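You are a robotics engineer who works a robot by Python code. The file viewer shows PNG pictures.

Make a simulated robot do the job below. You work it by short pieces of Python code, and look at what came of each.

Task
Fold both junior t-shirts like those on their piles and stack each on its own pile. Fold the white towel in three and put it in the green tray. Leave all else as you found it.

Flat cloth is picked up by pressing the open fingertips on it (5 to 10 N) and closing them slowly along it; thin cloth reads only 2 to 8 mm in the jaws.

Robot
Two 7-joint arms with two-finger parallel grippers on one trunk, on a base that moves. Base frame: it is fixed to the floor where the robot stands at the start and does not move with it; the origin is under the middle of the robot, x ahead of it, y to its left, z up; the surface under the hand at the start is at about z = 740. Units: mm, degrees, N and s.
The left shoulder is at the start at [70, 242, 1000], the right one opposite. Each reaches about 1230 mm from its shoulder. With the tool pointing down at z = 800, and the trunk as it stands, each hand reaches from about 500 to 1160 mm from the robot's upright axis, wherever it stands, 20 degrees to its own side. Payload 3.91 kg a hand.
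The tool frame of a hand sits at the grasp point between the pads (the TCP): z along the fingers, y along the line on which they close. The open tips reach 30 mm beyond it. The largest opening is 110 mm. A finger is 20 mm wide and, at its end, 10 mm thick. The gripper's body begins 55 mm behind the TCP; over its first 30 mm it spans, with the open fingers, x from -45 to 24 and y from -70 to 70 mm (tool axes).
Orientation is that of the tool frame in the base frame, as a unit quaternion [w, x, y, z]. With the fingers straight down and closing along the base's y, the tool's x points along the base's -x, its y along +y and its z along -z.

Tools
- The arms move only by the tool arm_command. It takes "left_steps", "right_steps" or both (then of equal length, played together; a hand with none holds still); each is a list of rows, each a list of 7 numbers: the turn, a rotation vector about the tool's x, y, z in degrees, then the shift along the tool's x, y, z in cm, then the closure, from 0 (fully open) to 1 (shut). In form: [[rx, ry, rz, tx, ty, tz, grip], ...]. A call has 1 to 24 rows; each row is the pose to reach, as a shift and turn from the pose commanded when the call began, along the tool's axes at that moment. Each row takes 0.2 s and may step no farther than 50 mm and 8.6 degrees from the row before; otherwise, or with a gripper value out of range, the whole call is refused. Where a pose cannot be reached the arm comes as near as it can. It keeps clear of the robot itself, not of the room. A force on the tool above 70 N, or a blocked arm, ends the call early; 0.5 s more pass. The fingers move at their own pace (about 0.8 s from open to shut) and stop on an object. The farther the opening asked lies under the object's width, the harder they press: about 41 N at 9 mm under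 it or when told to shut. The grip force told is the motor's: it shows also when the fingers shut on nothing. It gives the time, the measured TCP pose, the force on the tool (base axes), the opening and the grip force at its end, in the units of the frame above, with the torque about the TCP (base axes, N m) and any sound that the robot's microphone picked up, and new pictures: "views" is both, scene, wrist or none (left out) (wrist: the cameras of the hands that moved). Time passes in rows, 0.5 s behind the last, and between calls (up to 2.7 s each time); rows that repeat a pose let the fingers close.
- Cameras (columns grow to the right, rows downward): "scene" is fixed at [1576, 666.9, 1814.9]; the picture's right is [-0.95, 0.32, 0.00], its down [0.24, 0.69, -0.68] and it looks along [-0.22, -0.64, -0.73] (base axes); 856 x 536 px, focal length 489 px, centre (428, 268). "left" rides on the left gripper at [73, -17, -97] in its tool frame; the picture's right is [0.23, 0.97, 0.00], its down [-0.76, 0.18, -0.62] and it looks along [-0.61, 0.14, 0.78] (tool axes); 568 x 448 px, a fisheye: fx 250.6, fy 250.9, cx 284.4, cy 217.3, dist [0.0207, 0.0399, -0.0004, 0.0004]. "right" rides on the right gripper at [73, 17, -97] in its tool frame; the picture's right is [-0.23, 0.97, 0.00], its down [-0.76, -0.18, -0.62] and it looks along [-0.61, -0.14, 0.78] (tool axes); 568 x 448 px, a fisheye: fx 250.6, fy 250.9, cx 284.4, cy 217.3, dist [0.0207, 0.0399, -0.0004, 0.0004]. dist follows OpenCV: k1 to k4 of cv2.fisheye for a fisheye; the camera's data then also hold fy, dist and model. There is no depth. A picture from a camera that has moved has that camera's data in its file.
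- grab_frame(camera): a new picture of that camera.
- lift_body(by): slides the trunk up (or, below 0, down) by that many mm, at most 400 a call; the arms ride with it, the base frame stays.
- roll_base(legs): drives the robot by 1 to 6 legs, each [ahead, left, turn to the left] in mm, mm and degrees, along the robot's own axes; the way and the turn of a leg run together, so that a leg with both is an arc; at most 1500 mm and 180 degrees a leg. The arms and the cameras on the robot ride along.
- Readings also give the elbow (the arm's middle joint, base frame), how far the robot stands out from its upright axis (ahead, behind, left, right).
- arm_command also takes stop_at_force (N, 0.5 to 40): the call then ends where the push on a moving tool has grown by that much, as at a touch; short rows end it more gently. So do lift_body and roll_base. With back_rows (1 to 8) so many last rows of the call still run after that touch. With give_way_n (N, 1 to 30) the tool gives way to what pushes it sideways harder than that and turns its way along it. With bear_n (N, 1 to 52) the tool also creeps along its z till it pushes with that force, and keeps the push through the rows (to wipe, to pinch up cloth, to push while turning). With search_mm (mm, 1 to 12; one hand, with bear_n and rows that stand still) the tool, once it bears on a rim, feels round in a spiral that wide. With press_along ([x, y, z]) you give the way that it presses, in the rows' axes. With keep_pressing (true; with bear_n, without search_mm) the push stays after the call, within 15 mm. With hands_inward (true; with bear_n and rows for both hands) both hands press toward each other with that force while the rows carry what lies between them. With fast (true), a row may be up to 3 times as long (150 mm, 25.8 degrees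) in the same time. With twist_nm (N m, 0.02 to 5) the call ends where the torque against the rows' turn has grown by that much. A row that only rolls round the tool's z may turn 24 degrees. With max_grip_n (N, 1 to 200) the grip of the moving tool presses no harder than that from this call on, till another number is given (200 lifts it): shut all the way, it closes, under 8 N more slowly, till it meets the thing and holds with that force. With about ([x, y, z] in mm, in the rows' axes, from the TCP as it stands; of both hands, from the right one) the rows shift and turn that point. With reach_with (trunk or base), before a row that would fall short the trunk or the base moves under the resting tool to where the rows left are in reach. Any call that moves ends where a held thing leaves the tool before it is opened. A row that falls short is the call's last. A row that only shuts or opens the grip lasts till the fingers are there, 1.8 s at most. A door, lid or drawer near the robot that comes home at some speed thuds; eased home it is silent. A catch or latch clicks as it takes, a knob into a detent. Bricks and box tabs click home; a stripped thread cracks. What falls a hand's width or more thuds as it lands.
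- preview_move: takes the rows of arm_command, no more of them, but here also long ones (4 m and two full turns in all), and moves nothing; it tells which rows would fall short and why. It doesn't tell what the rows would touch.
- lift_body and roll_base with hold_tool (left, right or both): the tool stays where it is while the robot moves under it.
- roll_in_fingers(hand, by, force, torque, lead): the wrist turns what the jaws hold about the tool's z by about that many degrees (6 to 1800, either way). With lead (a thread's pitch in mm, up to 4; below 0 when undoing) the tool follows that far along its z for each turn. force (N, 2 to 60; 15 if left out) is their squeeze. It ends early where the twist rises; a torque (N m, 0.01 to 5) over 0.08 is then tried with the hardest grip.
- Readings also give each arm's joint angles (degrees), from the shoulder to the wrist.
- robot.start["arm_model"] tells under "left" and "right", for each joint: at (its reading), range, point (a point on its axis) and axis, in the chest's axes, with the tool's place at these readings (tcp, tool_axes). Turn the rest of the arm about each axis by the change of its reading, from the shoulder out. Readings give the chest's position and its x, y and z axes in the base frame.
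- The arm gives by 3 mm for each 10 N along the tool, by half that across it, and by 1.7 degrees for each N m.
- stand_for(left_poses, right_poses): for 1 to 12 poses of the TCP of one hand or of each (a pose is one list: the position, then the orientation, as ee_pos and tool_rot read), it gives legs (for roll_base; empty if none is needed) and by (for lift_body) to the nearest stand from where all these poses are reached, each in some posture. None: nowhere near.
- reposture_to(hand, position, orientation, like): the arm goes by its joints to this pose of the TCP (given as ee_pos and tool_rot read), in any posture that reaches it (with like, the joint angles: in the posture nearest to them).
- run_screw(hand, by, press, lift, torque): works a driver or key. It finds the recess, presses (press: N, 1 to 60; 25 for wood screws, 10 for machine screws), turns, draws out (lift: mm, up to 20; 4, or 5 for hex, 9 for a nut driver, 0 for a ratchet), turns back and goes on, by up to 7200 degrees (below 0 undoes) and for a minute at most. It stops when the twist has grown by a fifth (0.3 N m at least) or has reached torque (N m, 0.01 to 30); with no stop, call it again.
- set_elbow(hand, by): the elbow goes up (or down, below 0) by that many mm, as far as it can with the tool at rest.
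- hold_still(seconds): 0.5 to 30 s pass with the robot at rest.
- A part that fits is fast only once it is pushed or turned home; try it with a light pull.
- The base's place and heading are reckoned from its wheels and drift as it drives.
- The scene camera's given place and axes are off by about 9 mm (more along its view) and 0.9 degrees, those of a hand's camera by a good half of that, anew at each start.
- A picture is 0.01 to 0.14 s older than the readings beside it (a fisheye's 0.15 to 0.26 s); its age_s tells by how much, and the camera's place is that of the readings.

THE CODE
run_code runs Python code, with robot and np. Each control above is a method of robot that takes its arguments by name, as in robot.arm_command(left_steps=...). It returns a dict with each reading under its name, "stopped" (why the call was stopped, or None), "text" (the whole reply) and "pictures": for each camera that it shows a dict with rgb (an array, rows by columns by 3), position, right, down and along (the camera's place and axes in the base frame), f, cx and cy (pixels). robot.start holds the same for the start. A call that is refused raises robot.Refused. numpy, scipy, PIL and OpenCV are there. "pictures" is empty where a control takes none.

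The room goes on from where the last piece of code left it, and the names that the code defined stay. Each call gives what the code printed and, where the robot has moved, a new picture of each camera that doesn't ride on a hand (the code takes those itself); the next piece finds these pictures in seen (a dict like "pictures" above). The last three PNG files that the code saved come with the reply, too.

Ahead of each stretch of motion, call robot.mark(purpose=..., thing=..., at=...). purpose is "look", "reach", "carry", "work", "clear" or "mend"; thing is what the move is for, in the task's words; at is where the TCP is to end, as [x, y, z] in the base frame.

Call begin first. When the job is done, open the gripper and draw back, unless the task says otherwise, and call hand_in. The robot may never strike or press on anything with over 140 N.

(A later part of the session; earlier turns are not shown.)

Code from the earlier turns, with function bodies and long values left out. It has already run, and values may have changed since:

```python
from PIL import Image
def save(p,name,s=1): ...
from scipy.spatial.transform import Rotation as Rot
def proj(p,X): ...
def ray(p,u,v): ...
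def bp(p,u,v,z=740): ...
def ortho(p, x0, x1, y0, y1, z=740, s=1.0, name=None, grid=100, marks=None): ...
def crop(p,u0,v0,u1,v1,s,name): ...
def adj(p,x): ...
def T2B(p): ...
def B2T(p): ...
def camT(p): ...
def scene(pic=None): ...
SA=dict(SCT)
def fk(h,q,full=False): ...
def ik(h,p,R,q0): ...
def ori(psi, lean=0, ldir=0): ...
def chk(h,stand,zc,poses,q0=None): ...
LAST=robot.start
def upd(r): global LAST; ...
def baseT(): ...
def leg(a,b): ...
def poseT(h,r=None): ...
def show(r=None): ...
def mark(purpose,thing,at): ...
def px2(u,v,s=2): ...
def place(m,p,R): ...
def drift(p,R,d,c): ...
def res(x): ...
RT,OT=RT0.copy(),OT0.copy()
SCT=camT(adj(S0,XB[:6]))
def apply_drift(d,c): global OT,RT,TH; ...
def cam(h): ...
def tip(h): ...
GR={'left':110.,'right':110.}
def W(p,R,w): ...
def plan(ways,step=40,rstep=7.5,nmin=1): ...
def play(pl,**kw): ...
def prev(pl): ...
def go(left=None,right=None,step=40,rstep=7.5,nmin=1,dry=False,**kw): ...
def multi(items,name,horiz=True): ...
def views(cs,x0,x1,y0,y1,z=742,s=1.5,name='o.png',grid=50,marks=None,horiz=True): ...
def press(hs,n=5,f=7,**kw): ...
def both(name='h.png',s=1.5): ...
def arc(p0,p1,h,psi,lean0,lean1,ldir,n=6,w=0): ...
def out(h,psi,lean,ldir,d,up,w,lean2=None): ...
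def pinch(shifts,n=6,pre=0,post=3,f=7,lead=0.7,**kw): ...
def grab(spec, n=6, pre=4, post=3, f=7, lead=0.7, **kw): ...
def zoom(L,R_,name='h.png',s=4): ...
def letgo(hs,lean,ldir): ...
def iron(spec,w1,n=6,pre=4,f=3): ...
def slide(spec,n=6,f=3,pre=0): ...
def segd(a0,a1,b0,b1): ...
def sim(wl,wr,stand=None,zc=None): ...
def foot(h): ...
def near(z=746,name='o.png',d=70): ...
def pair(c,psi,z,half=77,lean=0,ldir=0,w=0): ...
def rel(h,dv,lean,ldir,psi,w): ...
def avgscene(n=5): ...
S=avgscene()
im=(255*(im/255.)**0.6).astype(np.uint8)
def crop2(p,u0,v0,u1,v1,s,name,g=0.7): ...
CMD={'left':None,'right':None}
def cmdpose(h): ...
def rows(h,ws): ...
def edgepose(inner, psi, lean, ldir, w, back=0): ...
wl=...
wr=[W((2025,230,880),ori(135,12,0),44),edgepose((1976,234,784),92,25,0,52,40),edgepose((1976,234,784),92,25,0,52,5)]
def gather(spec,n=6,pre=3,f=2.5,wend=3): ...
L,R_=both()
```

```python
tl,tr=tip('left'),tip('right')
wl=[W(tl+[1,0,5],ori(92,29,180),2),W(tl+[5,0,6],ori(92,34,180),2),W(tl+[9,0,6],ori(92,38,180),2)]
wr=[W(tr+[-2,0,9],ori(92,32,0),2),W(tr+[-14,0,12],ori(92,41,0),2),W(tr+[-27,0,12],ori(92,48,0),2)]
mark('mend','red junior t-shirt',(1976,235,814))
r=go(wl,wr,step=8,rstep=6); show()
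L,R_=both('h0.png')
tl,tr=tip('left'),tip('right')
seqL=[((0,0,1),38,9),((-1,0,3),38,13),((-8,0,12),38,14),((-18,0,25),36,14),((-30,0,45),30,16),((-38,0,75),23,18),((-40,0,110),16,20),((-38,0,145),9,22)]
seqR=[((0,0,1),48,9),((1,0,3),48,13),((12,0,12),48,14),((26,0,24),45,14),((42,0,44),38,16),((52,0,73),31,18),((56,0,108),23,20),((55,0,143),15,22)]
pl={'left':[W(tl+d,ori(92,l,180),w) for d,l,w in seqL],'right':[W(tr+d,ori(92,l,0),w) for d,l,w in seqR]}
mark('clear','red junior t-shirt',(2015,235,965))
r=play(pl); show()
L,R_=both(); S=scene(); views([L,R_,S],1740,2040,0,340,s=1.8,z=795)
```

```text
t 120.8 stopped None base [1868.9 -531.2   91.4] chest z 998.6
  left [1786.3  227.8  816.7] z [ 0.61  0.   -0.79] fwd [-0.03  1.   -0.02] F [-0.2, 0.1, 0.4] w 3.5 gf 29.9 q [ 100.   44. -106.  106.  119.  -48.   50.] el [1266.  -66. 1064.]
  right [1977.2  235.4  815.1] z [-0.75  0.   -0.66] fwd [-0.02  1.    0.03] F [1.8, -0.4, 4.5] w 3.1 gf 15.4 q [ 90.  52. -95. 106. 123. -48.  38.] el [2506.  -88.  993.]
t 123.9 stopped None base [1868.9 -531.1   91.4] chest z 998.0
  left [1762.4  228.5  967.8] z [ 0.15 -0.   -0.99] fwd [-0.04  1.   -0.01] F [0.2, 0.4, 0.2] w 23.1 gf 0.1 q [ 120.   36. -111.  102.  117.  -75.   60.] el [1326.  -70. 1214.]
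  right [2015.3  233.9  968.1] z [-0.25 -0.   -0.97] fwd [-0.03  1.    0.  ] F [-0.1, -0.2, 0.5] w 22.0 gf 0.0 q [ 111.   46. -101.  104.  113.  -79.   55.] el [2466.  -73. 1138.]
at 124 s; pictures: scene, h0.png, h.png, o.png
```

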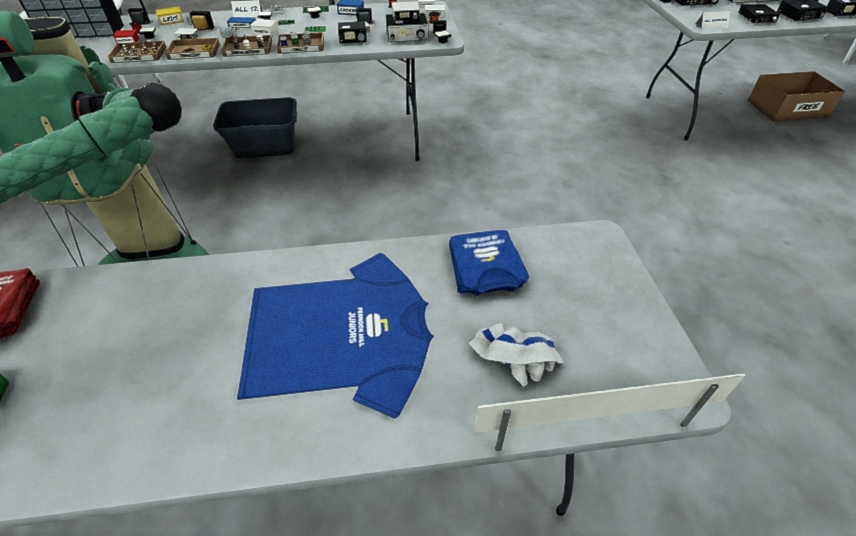

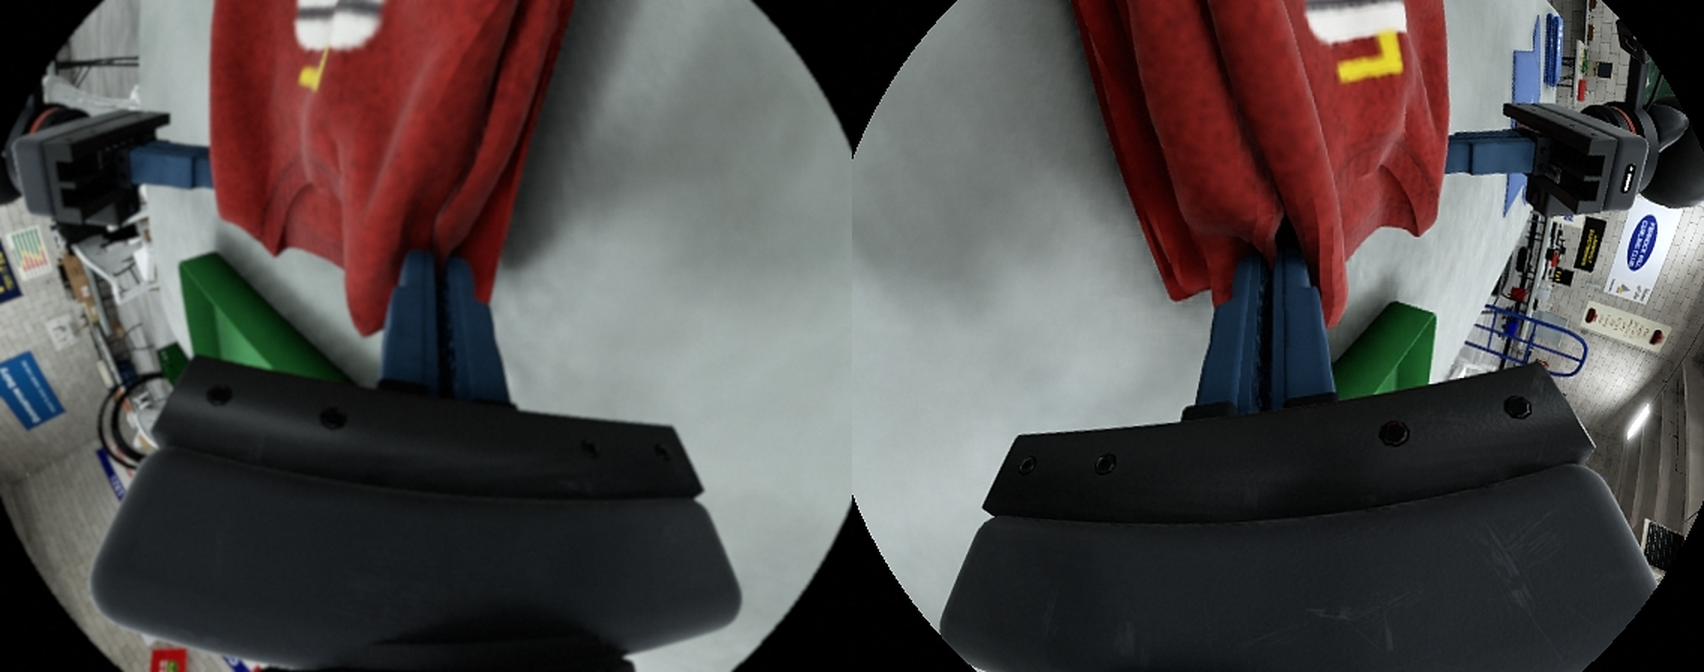

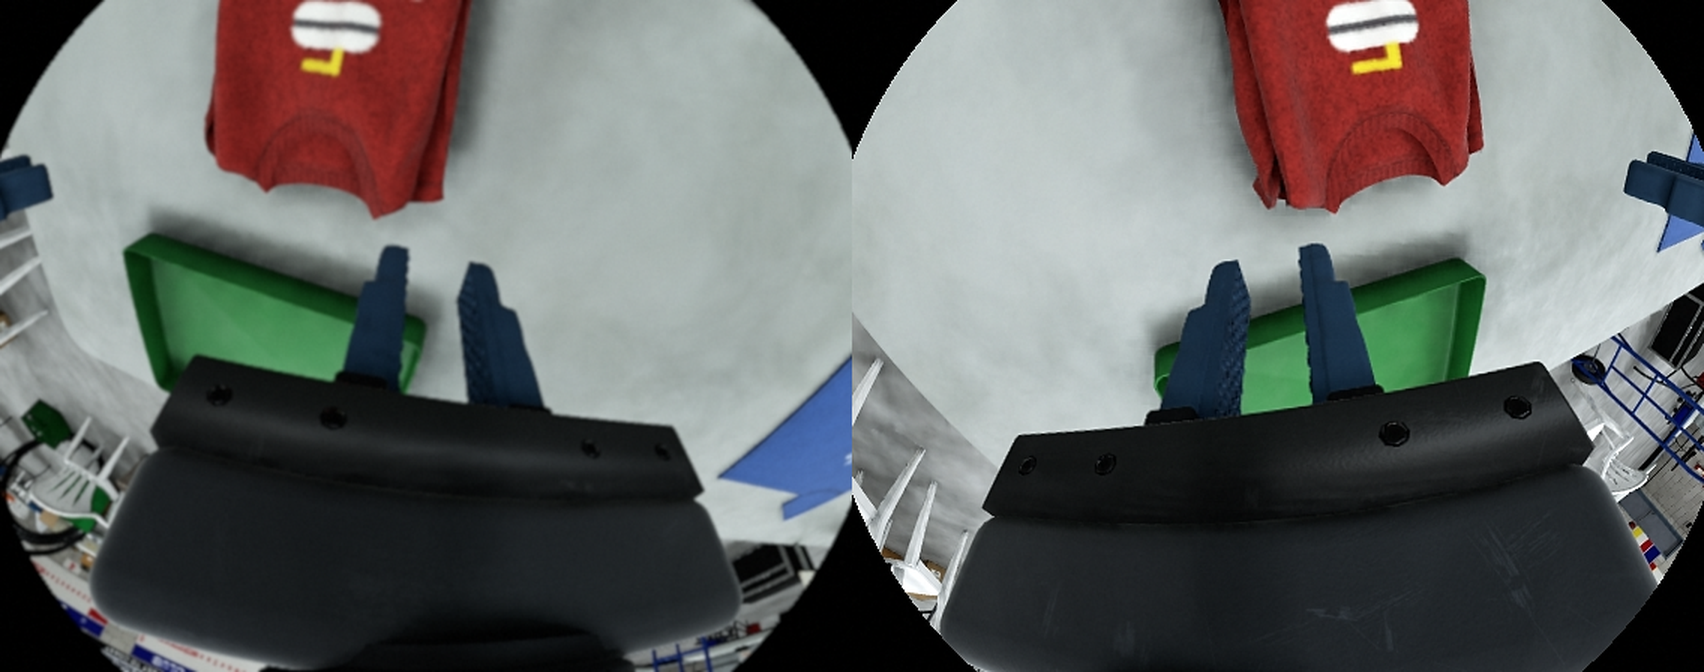

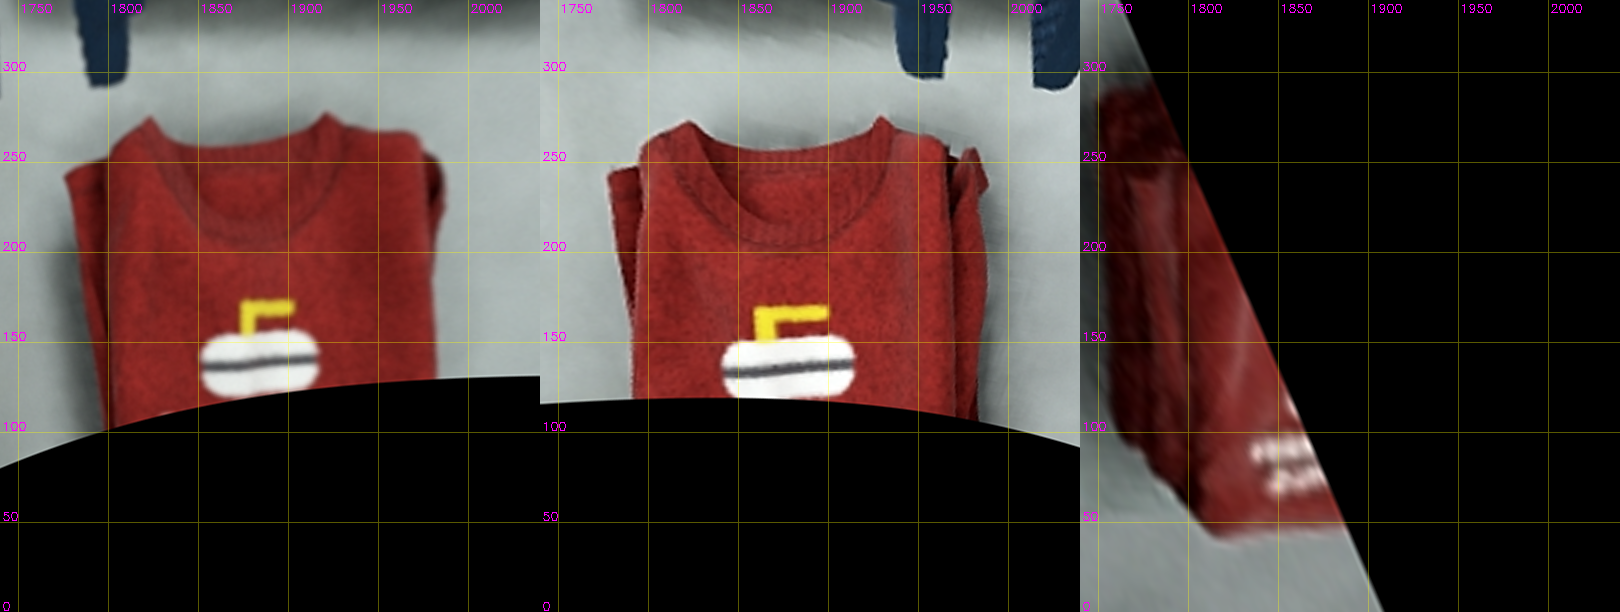

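```python
stb=(935,-455,90)
cp=[(W((716,240,742),ori(0),0),W((1164,244,742),ori(180),0)),(W((716,420,950),ori(0),0),W((1164,420,950),ori(180),0)),(W((716,225,760),ori(0,45,-90),0),W((1164,225,760),ori(180,45,-90),0)),(W((716,430,742),ori(0),0),W((1164,430,742),ori(180),0)),(W((716,250,950),ori(0),0),W((1164,250,950),ori(180),0)),(W((716,430,760),ori(0,45,90),0),W((1164,430,760),ori(180,45,90),0)),(W((800,330,850),ori(45),0),W((1060,400,850),ori(225),0)),(W((930,245,745),ori(90),0),W((930,420,745),ori(270),0))]
sim([a for a,b in cp],[b for a,b in cp],stand=stb)
mark('reach','blue junior t-shirt',(850,305,968))
r=upd(robot.roll_base(legs=[leg(baseT(),stb)])); show()
L,R_=both(); S=avgscene()
BP=dict(bhn=(1175.2,159.3),bhf=(1176.9,519.8),ban=(881.8,159.4),bcn=(897.2,120.8),btn=(800.6,61.5),bnn=(675.8,282.5),bnf=(676.3,398.5))
views([L,R_],620,1240,30,650,s=1.3,marks=list(BP.values()))
```

```text
l [716. 240. 742.] e0 q[ 110   48 -120  114   97  -71  -28] elz1120 r [1164.  244.  742.] e0 q[ 103   51 -111  114   94  -77  -29] elz1071 gap 448
 l [716. 420. 950.] e0 q[ 115   36 -111   84  111  -87  -47] elz1184 r [1164.  420.  950.] e0 q[ 110   38 -103   84  106  -92  -46] elz1146 gap 448
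 l [716. 225. 760.] e0 q[  96   59 -109  136   36  -72   -1] elz1024 r [1164.  225.  760.] e0 q[  91   61 -103  136   36  -74   -4] elz996 gap 448
 l [716. 430. 742.] e0 q[ 88  39 -92  85  89 -87 -44] elz990 r [1164.  430.  742.] e0 q[ 86  40 -88  85  87 -89 -44] elz971 gap 448
 l [716. 250. 950.] e0 q[101  50 -86 110 102 -99 -29] elz1081 r [1164.  250.  950.] e0 q[  98   51  -82  110  100 -102  -29] elz1060 gap 448
 l [716. 430. 760.] e0 q[  98   18 -125   50  137 -113  -65] elz1056 r [1164.  430.  760.] e0 q[  98   19 -126   50  137 -113  -66] elz1057 gap 448
 l [800. 330. 850.] e0 q[ 121   32 -126  100  115  -70   10] elz1230 r [1060.  400.  850.] e0 q[ 111   31 -114   88  109  -78  -83] elz1159 gap 269
 l [930. 245. 745.] e0 q[ 121   17 -133  108  115  -53   70] elz1252 r [930. 420. 745.] e0 q[ 101   19 -112   80  104  -75 -122] elz1089 gap 143
t 129.1 stopped None base [ 916.9 -469.8   89.4] chest z 998.0
  left [832.  296.5 968.1] z [ 0.15 -0.01 -0.99] fwd [-0.01  1.   -0.01] F [0.1, -0.1, 0.0] w 23.1 gf 0.2 q [ 120.   36. -111.  102.  117.  -75.   60.] el [ 387.   10. 1214.]
  right [1085.   295.6  968.1] z [-0.26  0.   -0.97] fwd [-0.01  1.    0.01] F [-0.2, 0.2, 0.5] w 22.0 gf 0.0 q [ 111.   46. -101.  104.  113.  -79.   55.] el [1527.  -22. 1138.]
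at 129 s; pictures: scene, h.png, o.png
```

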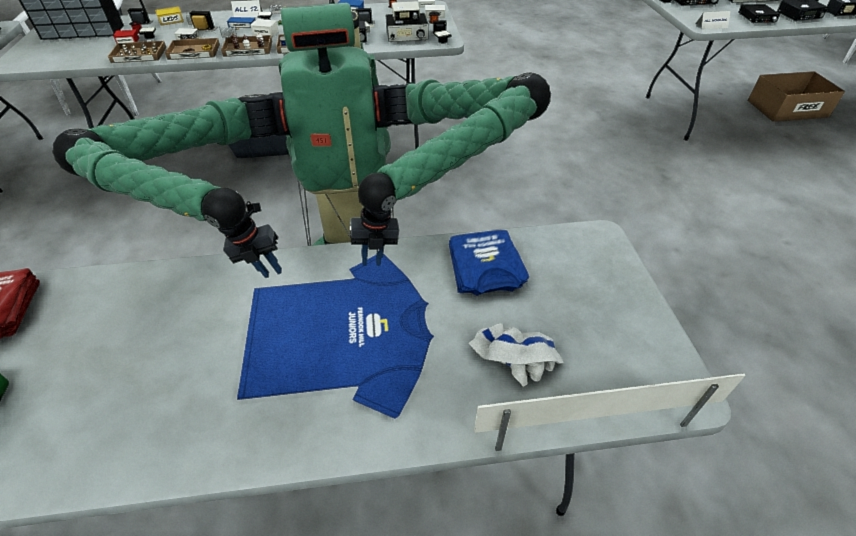

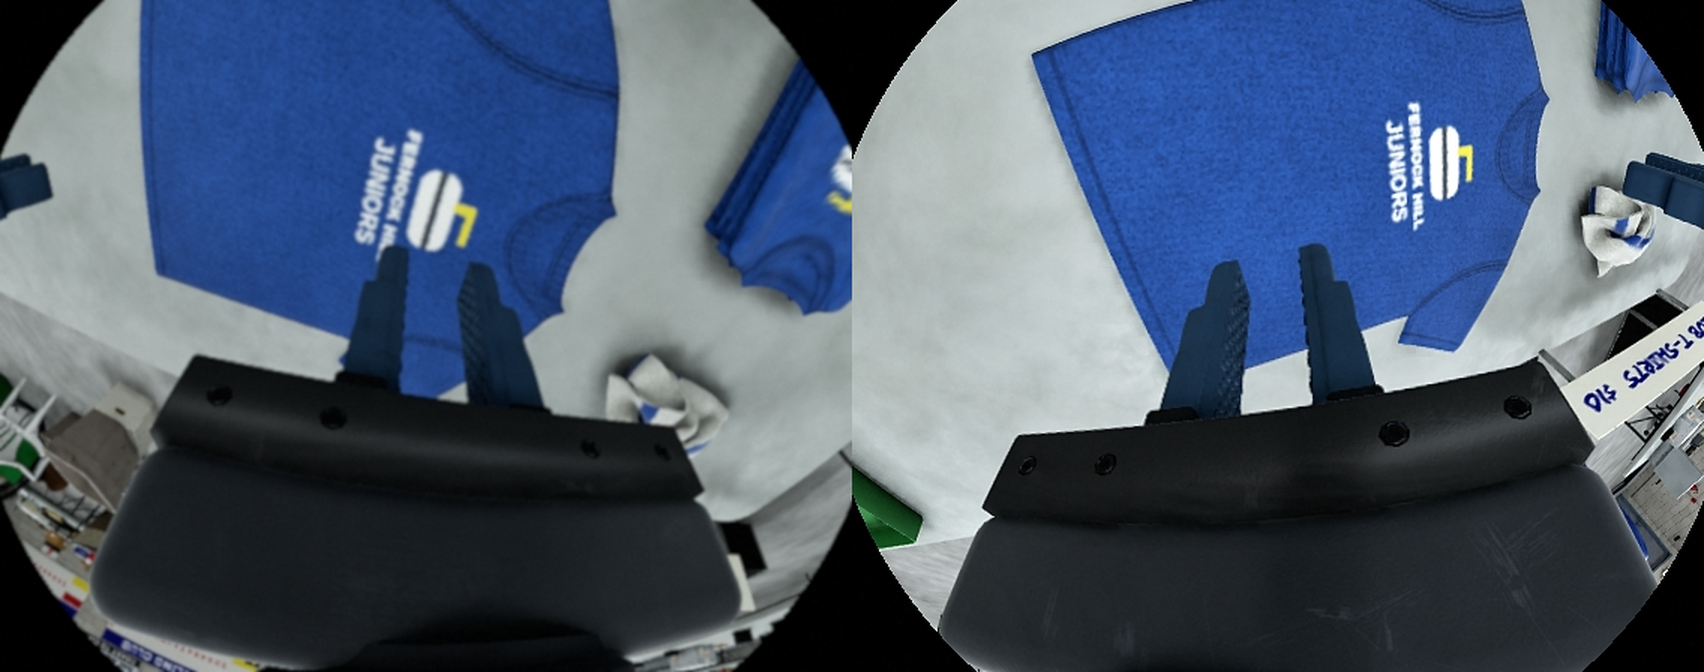

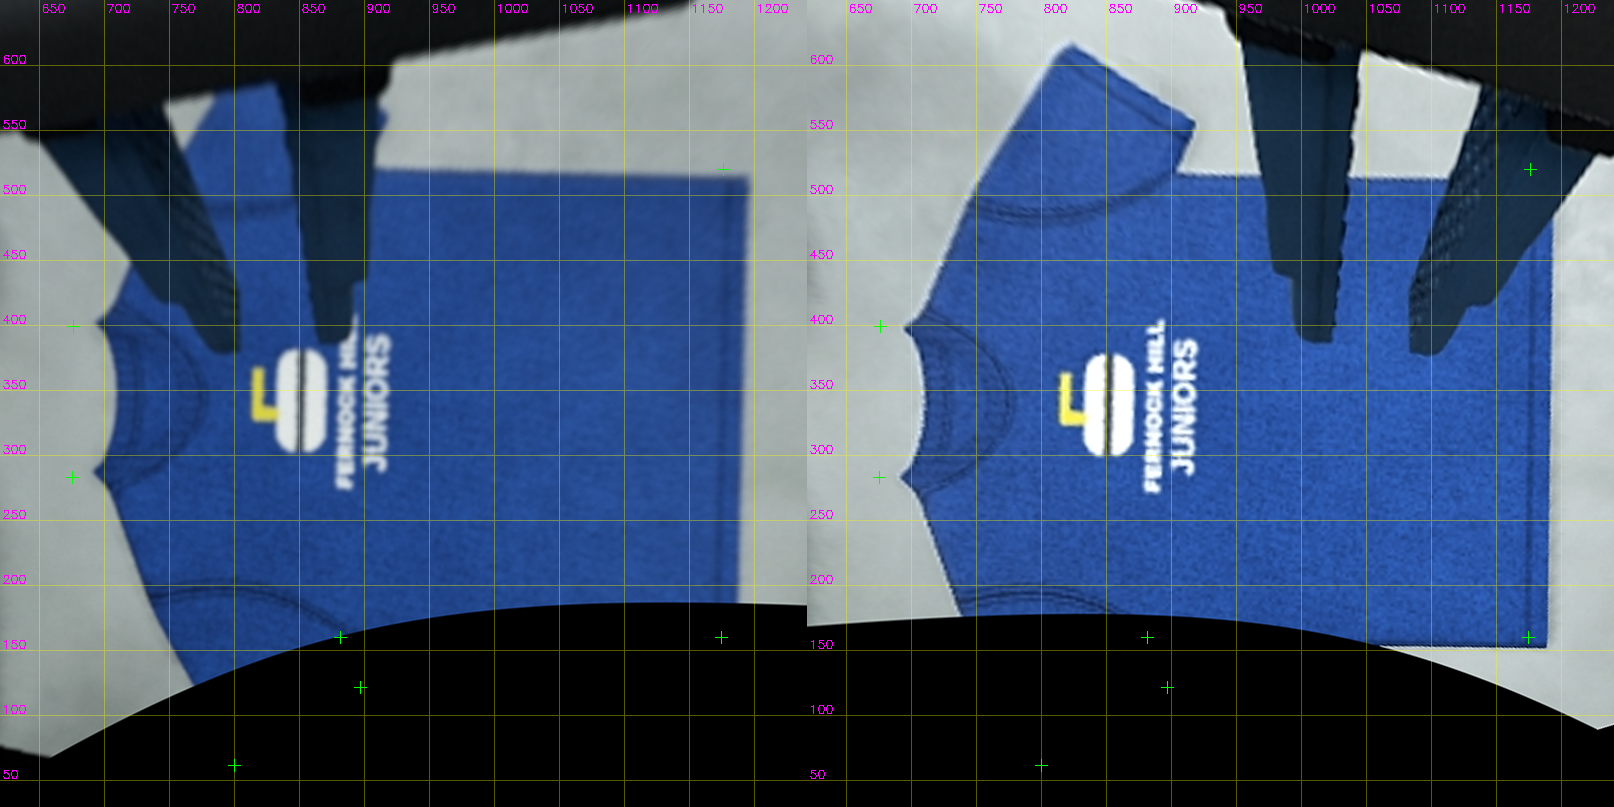

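```python
def fit_drift(meas,true):
    A=np.array(meas,float); B=np.array(true,float); ca,cb=A.mean(0),B.mean(0); a,b=A-ca,B-cb
    th=np.degrees(np.arctan2((a[:,0]*b[:,1]-a[:,1]*b[:,0]).sum(),(a*b).sum()))
    print('drift',cb-ca,th); apply_drift([*(cb-ca),th],ca)
fit_drift([(691.5,285),(694,400),(1188,152),(1195,513)],[BP['bnn'],BP['bnf'],BP['bhn'],BP['bhf']])
show()
mark('reach','blue junior t-shirt',(1163,244,778))
r=go(left=[W((745,260,850),ori(30,3,180),26),W((717,239,785),ori(2),26),W((716,239,748),ori(0),26)],right=[W((1135,262,850),ori(150,4,0),26),W((1162,244,785),ori(178),26),W((1163,244,748),ori(180),26)],rstep=8.3); show()
near(743)
```

```text
drift [-16.075   2.525] 0.9985676228695758
t 129.1 stopped None base [ 914.9 -467.6   90.4] chest z 998.0
  left [816.7 297.1 968.1] z [ 0.15 -0.   -0.99] fwd [-0.03  1.   -0.01] F [0.1, -0.1, 0.0] w 23.1 gf 0.2 q [ 120.   36. -111.  102.  117.  -75.   60.] el [ 376.    3. 1214.]
  right [1069.6  300.6  968.1] z [-0.26 -0.   -0.97] fwd [-0.02  1.    0.01] F [-0.2, 0.2, 0.5] w 22.0 gf 0.0 q [ 111.   46. -101.  104.  113.  -79.   55.] el [1517.  -10. 1138.]
t 132.6 stopped None base [ 915.1 -467.6   90.3] chest z 997.8
  left [714.5 239.9 777.5] z [ 0.   -0.01 -1.  ] fwd [ 1. -0.  0.] F [-0.1, 0.2, -0.1] w 26.2 gf 0.1 q [ 107.   46. -114.  114.   96.  -75.  -27.] el [ 298.  -18. 1100.]
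  right [1161.8  245.5  778.2] z [-0.  0. -1.] fwd [-1. -0.  0.] F [-0.3, 0.3, 0.5] w 25.2 gf 0.0 q [ 101.   54. -106.  114.   92.  -81.  -30.] el [1570.  -43. 1052.]
at 133 s; pictures: scene, o.png
```

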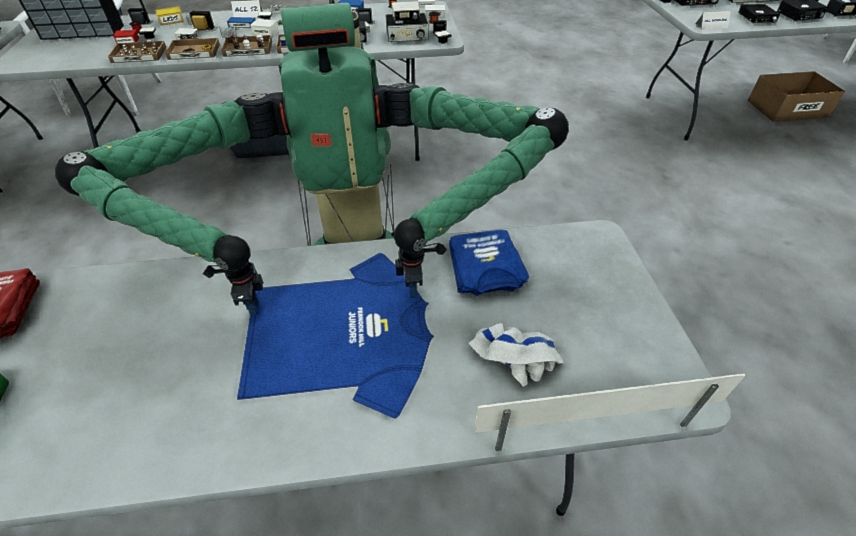

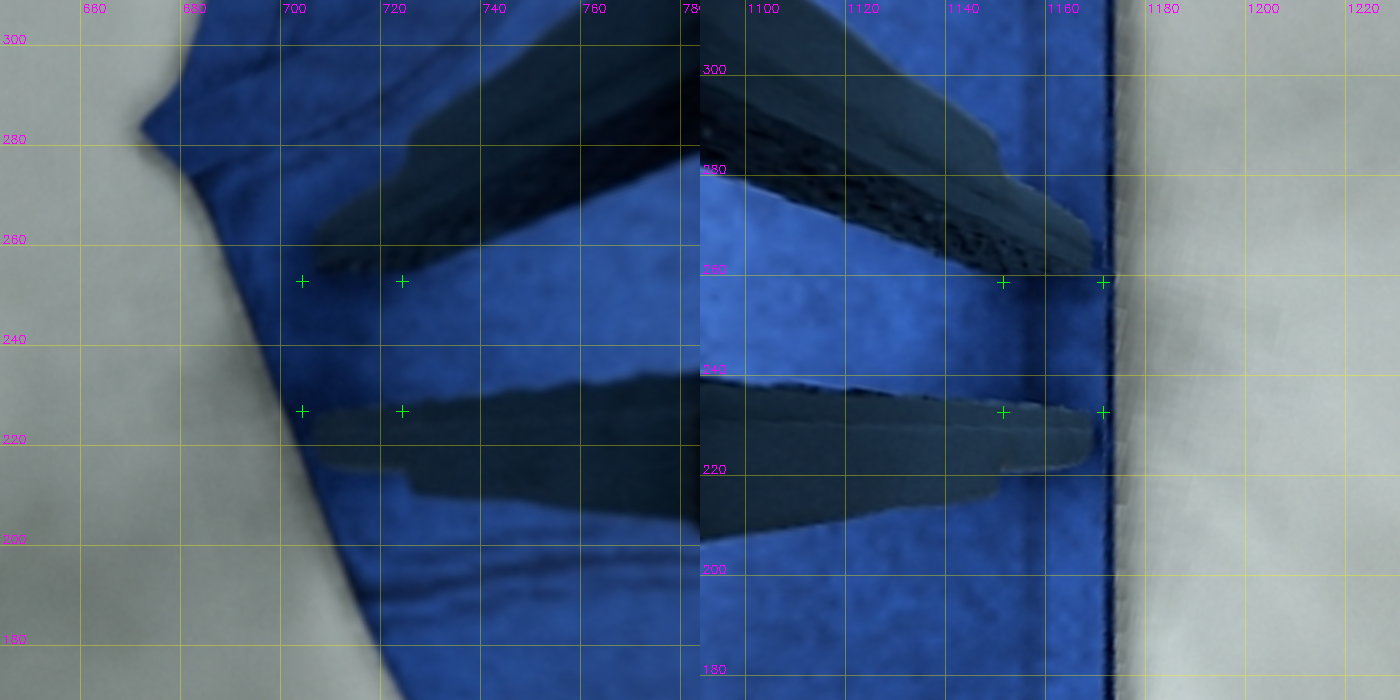

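```python
mark('work','blue junior t-shirt',(1162,245,772))
r=grab({'left':((0,-1),(0,0)),'right':((0,-1),(0,0))},n=5,pre=3,post=1); show(); print(tip('left'),tip('right'))
L,R_=cam('left'),cam('right'); zoom(L,R_)
```

```text
t 141.0 stopped None base [ 915.1 -467.6   90.3] chest z 997.8
  left [714.9 239.  772. ] z [ 0.01  0.   -1.  ] fwd [ 1.   -0.    0.01] F [0.6, -0.7, 6.2] w 3.1 gf 41.0 q [ 106.   46. -114.  114.   95.  -74.  -26.] el [ 298.  -17. 1094.]
  right [1162.2  244.5  772.4] z [-0.  0. -1.] fwd [-1. -0.  0.] F [-1.0, -0.2, 7.2] w 0.0 gf 26.9 q [ 100.   54. -106.  114.   92.  -80.  -30.] el [1571.  -43. 1049.]
[715.05694563 239.05576753 742.00059972] [1162.18044396  244.59197174  742.40024001]
at 141 s; pictures: scene, h.png
```

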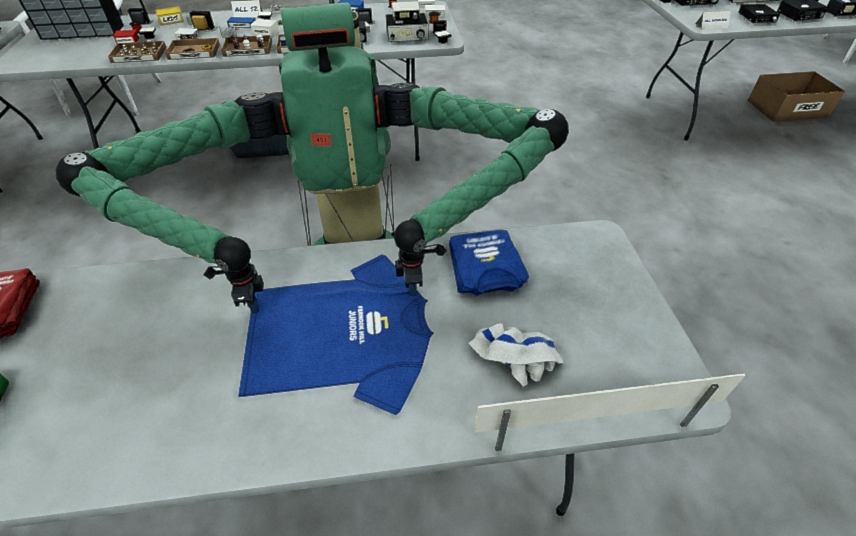

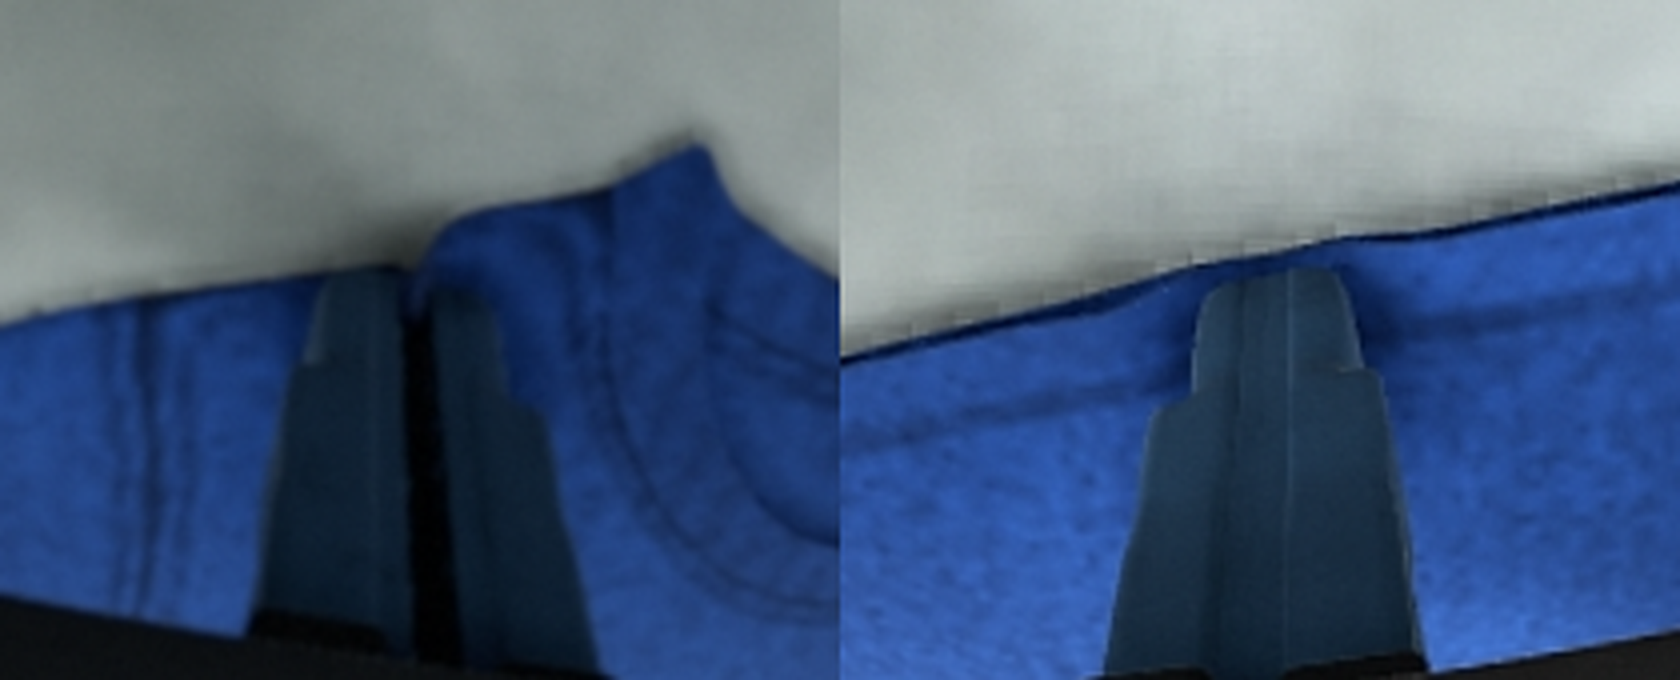

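```python
mark('mend','blue junior t-shirt',(1163,241,772))
t=tip('right')
r=play({'right':[W(t+[0,0,5],ori(180),0),W(t+[0,-1,8],ori(180),20),W(t+[1,-2,8],ori(180),42),W(t+[1,-2,4],ori(180),42)]}); show()
r=grab({'right':((0,0),(0,-3))},n=7,pre=3,post=1,f=8); show(); print(tip('left'),tip('right'))
L,R_=cam('left'),cam('right'); zoom(L,R_)
```

```text
t 142.7 stopped None base [ 915.1 -467.6   90.3] chest z 997.8
  left [715.  239.  772.1] z [ 0.01  0.   -1.  ] fwd [ 1.   -0.    0.01] F [0.5, -0.2, 5.7] w 3.1 gf 41.2 q [ 106.   47. -114.  114.   95.  -74.  -26.] el [ 297.  -18. 1095.]
  right [1162.9  242.5  775.6] z [-0. -0. -1.] fwd [-1.  0.  0.] F [0.1, 0.1, 0.3] w 42.3 gf 0.1 q [ 100.   54. -106.  115.   92.  -81.  -30.] el [1572.  -45. 1049.]
t 145.5 stopped None base [ 915.1 -467.6   90.3] chest z 997.9
  left [714.9 239.  772.1] z [ 0.01  0.   -1.  ] fwd [ 1.   -0.    0.01] F [1.0, -0.1, 5.9] w 3.1 gf 41.6 q [ 106.   46. -114.  114.   95.  -74.  -26.] el [ 297.  -18. 1094.]
  right [1162.4  239.7  772.6] z [ 0.  0. -1.] fwd [-1.    0.01 -0.  ] F [0.2, 1.4, 8.0] w 3.1 gf 35.2 q [ 100.   55. -106.  115.   91.  -81.  -29.] el [1572.  -45. 1047.]
[715.05688593 239.05594756 742.10059987] [1162.47377291  239.81918965  742.60029972]
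at 146 s; pictures: scene, h.png
```

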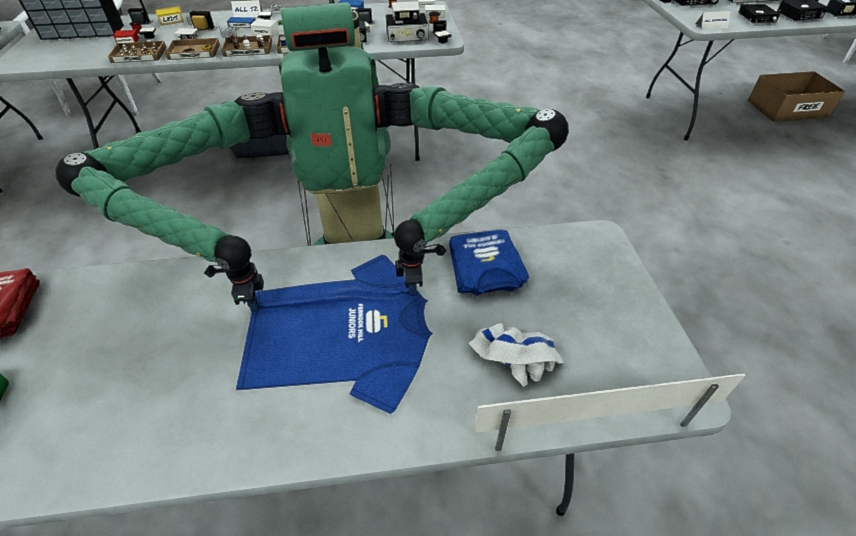

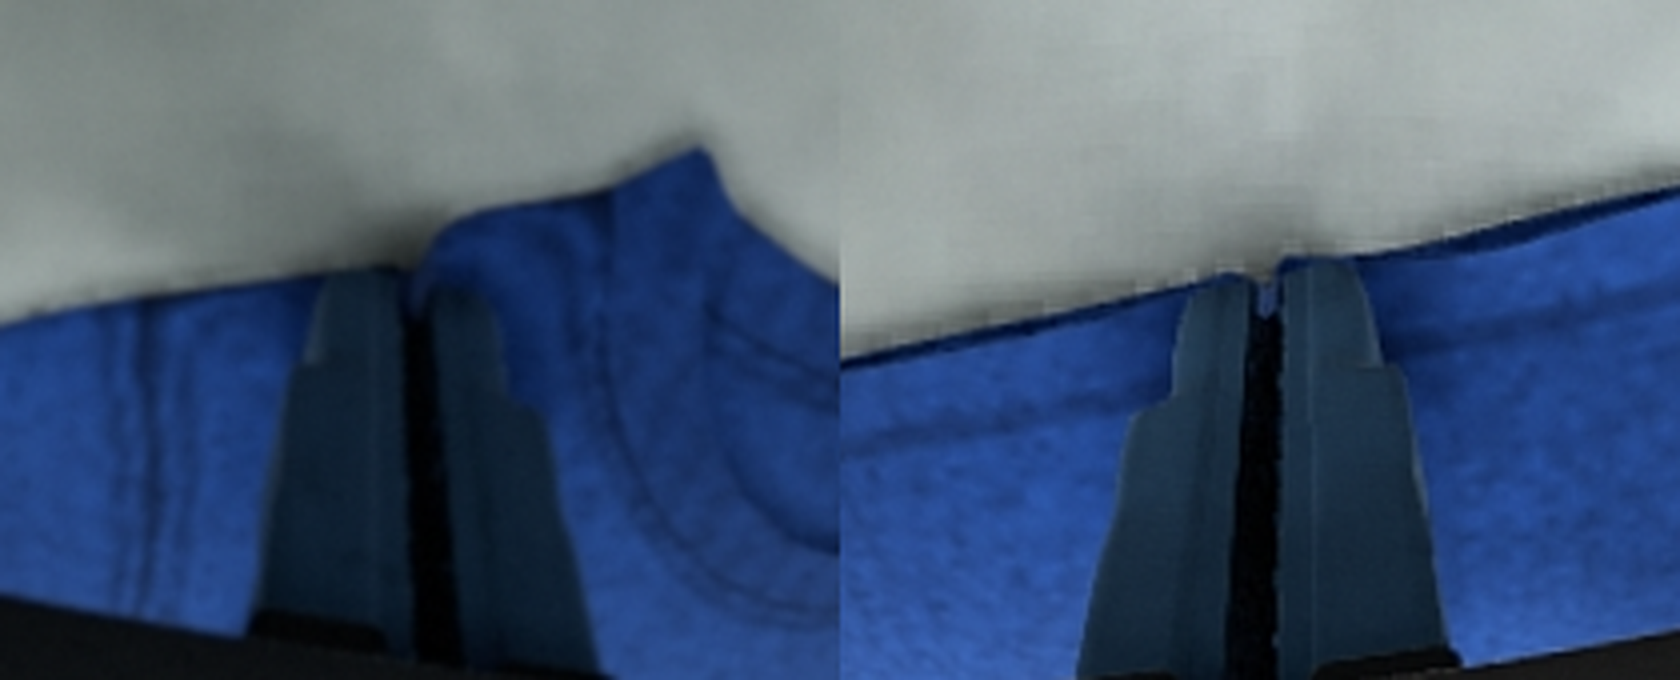

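```python
S=scene(); views([S],620,1240,30,650,s=1.3,name='o0.png')
def line(uL,uR,v,z,lean=0,ldir=0,w=0,dv=0): return W((uL,v,z),ori(0,lean,ldir),w),W((uR,v+dv,z),ori(180,lean,ldir),w)
cp=[line(714,1163.5,255,790),line(713,1164.5,310,860),line(713,1164.5,385,925),line(713,1164.5,405,938)]
mark('work','blue junior t-shirt',(1164,405,968))
r=go([a for a,b in cp],[b for a,b in cp],step=28); show()
L,R_=both(); S=scene(); crop(S,200,180,480,440,4,'c1.png')
```

```text
t 148.1 stopped None base [ 915.1 -467.6   90.3] chest z 997.5
  left [713.9 404.3 966.7] z [-0.01  0.   -1.  ] fwd [ 1.   -0.   -0.01] F [0.5, 0.1, -0.5] w 3.1 gf 40.7 q [ 113.   36. -107.   87.  108.  -88.  -44.] el [ 376.   23. 1168.]
  right [1163.8  405.5  966.4] z [ 0.   -0.01 -1.  ] fwd [-1. -0. -0.] F [-0.9, 0.1, 0.2] w 3.1 gf 35.4 q [108.  43. -99.  88. 103. -94. -45.] el [1491.   18. 1123.]
at 149 s; pictures: scene, o0.png, h.png, c1.png
```

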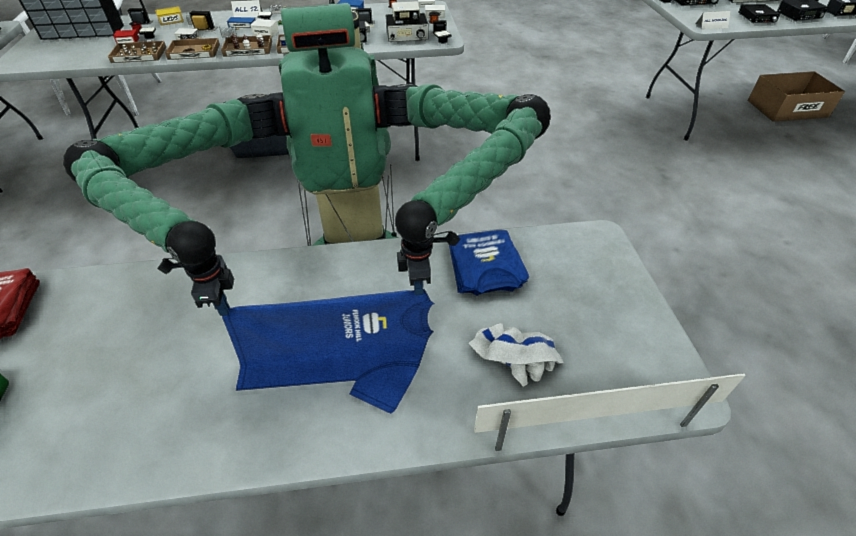

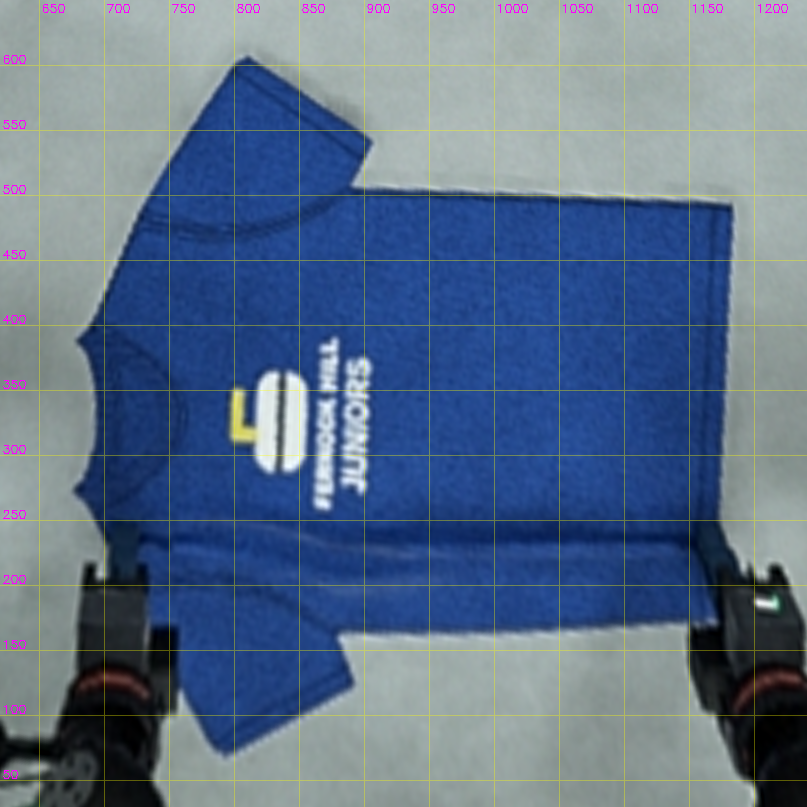

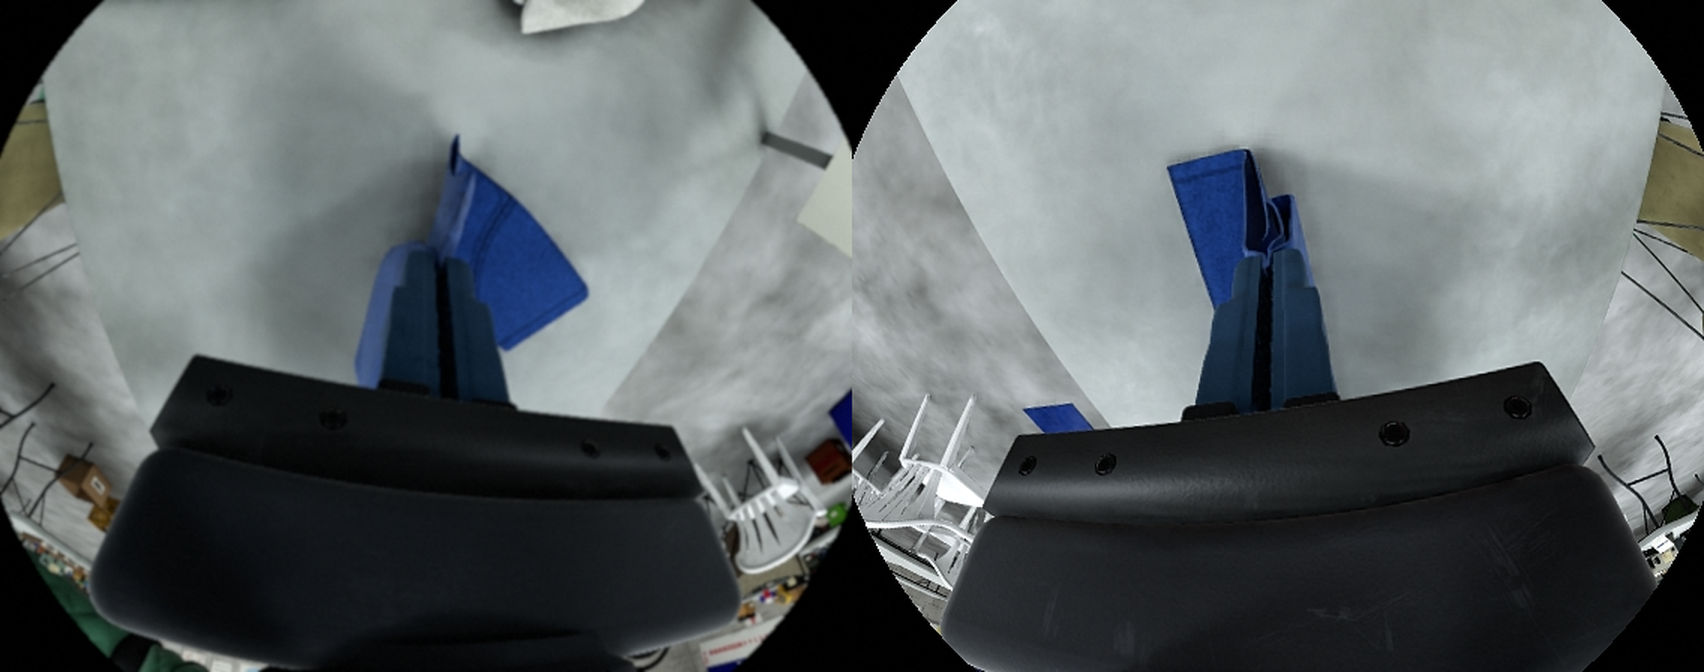

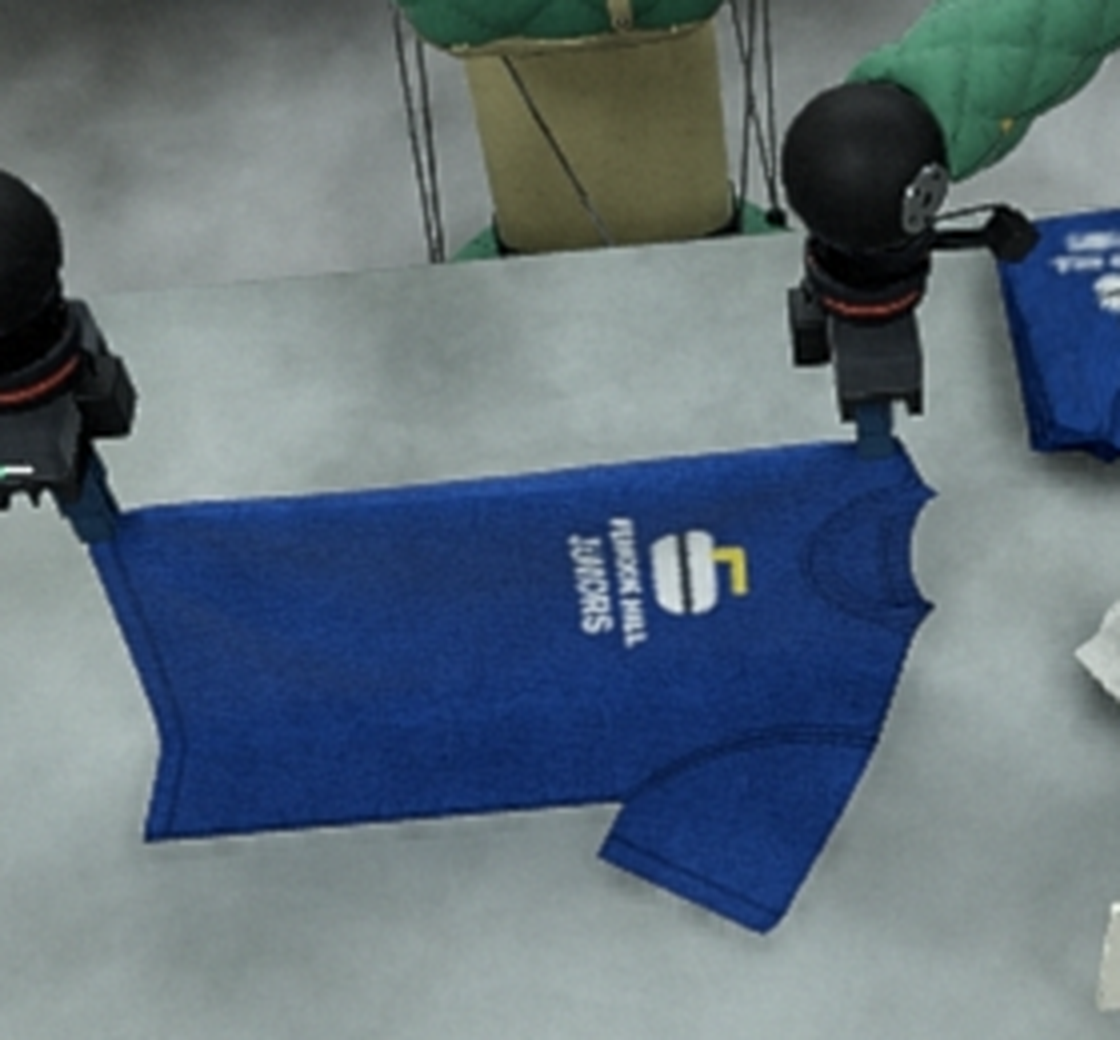

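```python
crop2(R_,200,85,340,230,7,'c1.png',0.6); crop2(L,210,70,410,280,5,'c2.png',0.6)
for h,c,pts in (('right',R_,[(1176,405,z) for z in (742,850,900,936)]),('left',L,[(800,405,742),(800,380,760),(800,360,760),(897,380,830)])):
    print(h,proj(c,np.array(pts,float)).round())
```

```text
right [[280.  98.]
 [279. 121.]
 [278. 141.]
 [276. 164.]]
left [[272. 165.]
 [254. 167.]
 [240. 164.]
 [239. 253.]]
at 149 s; pictures: c1.png, c2.png
```

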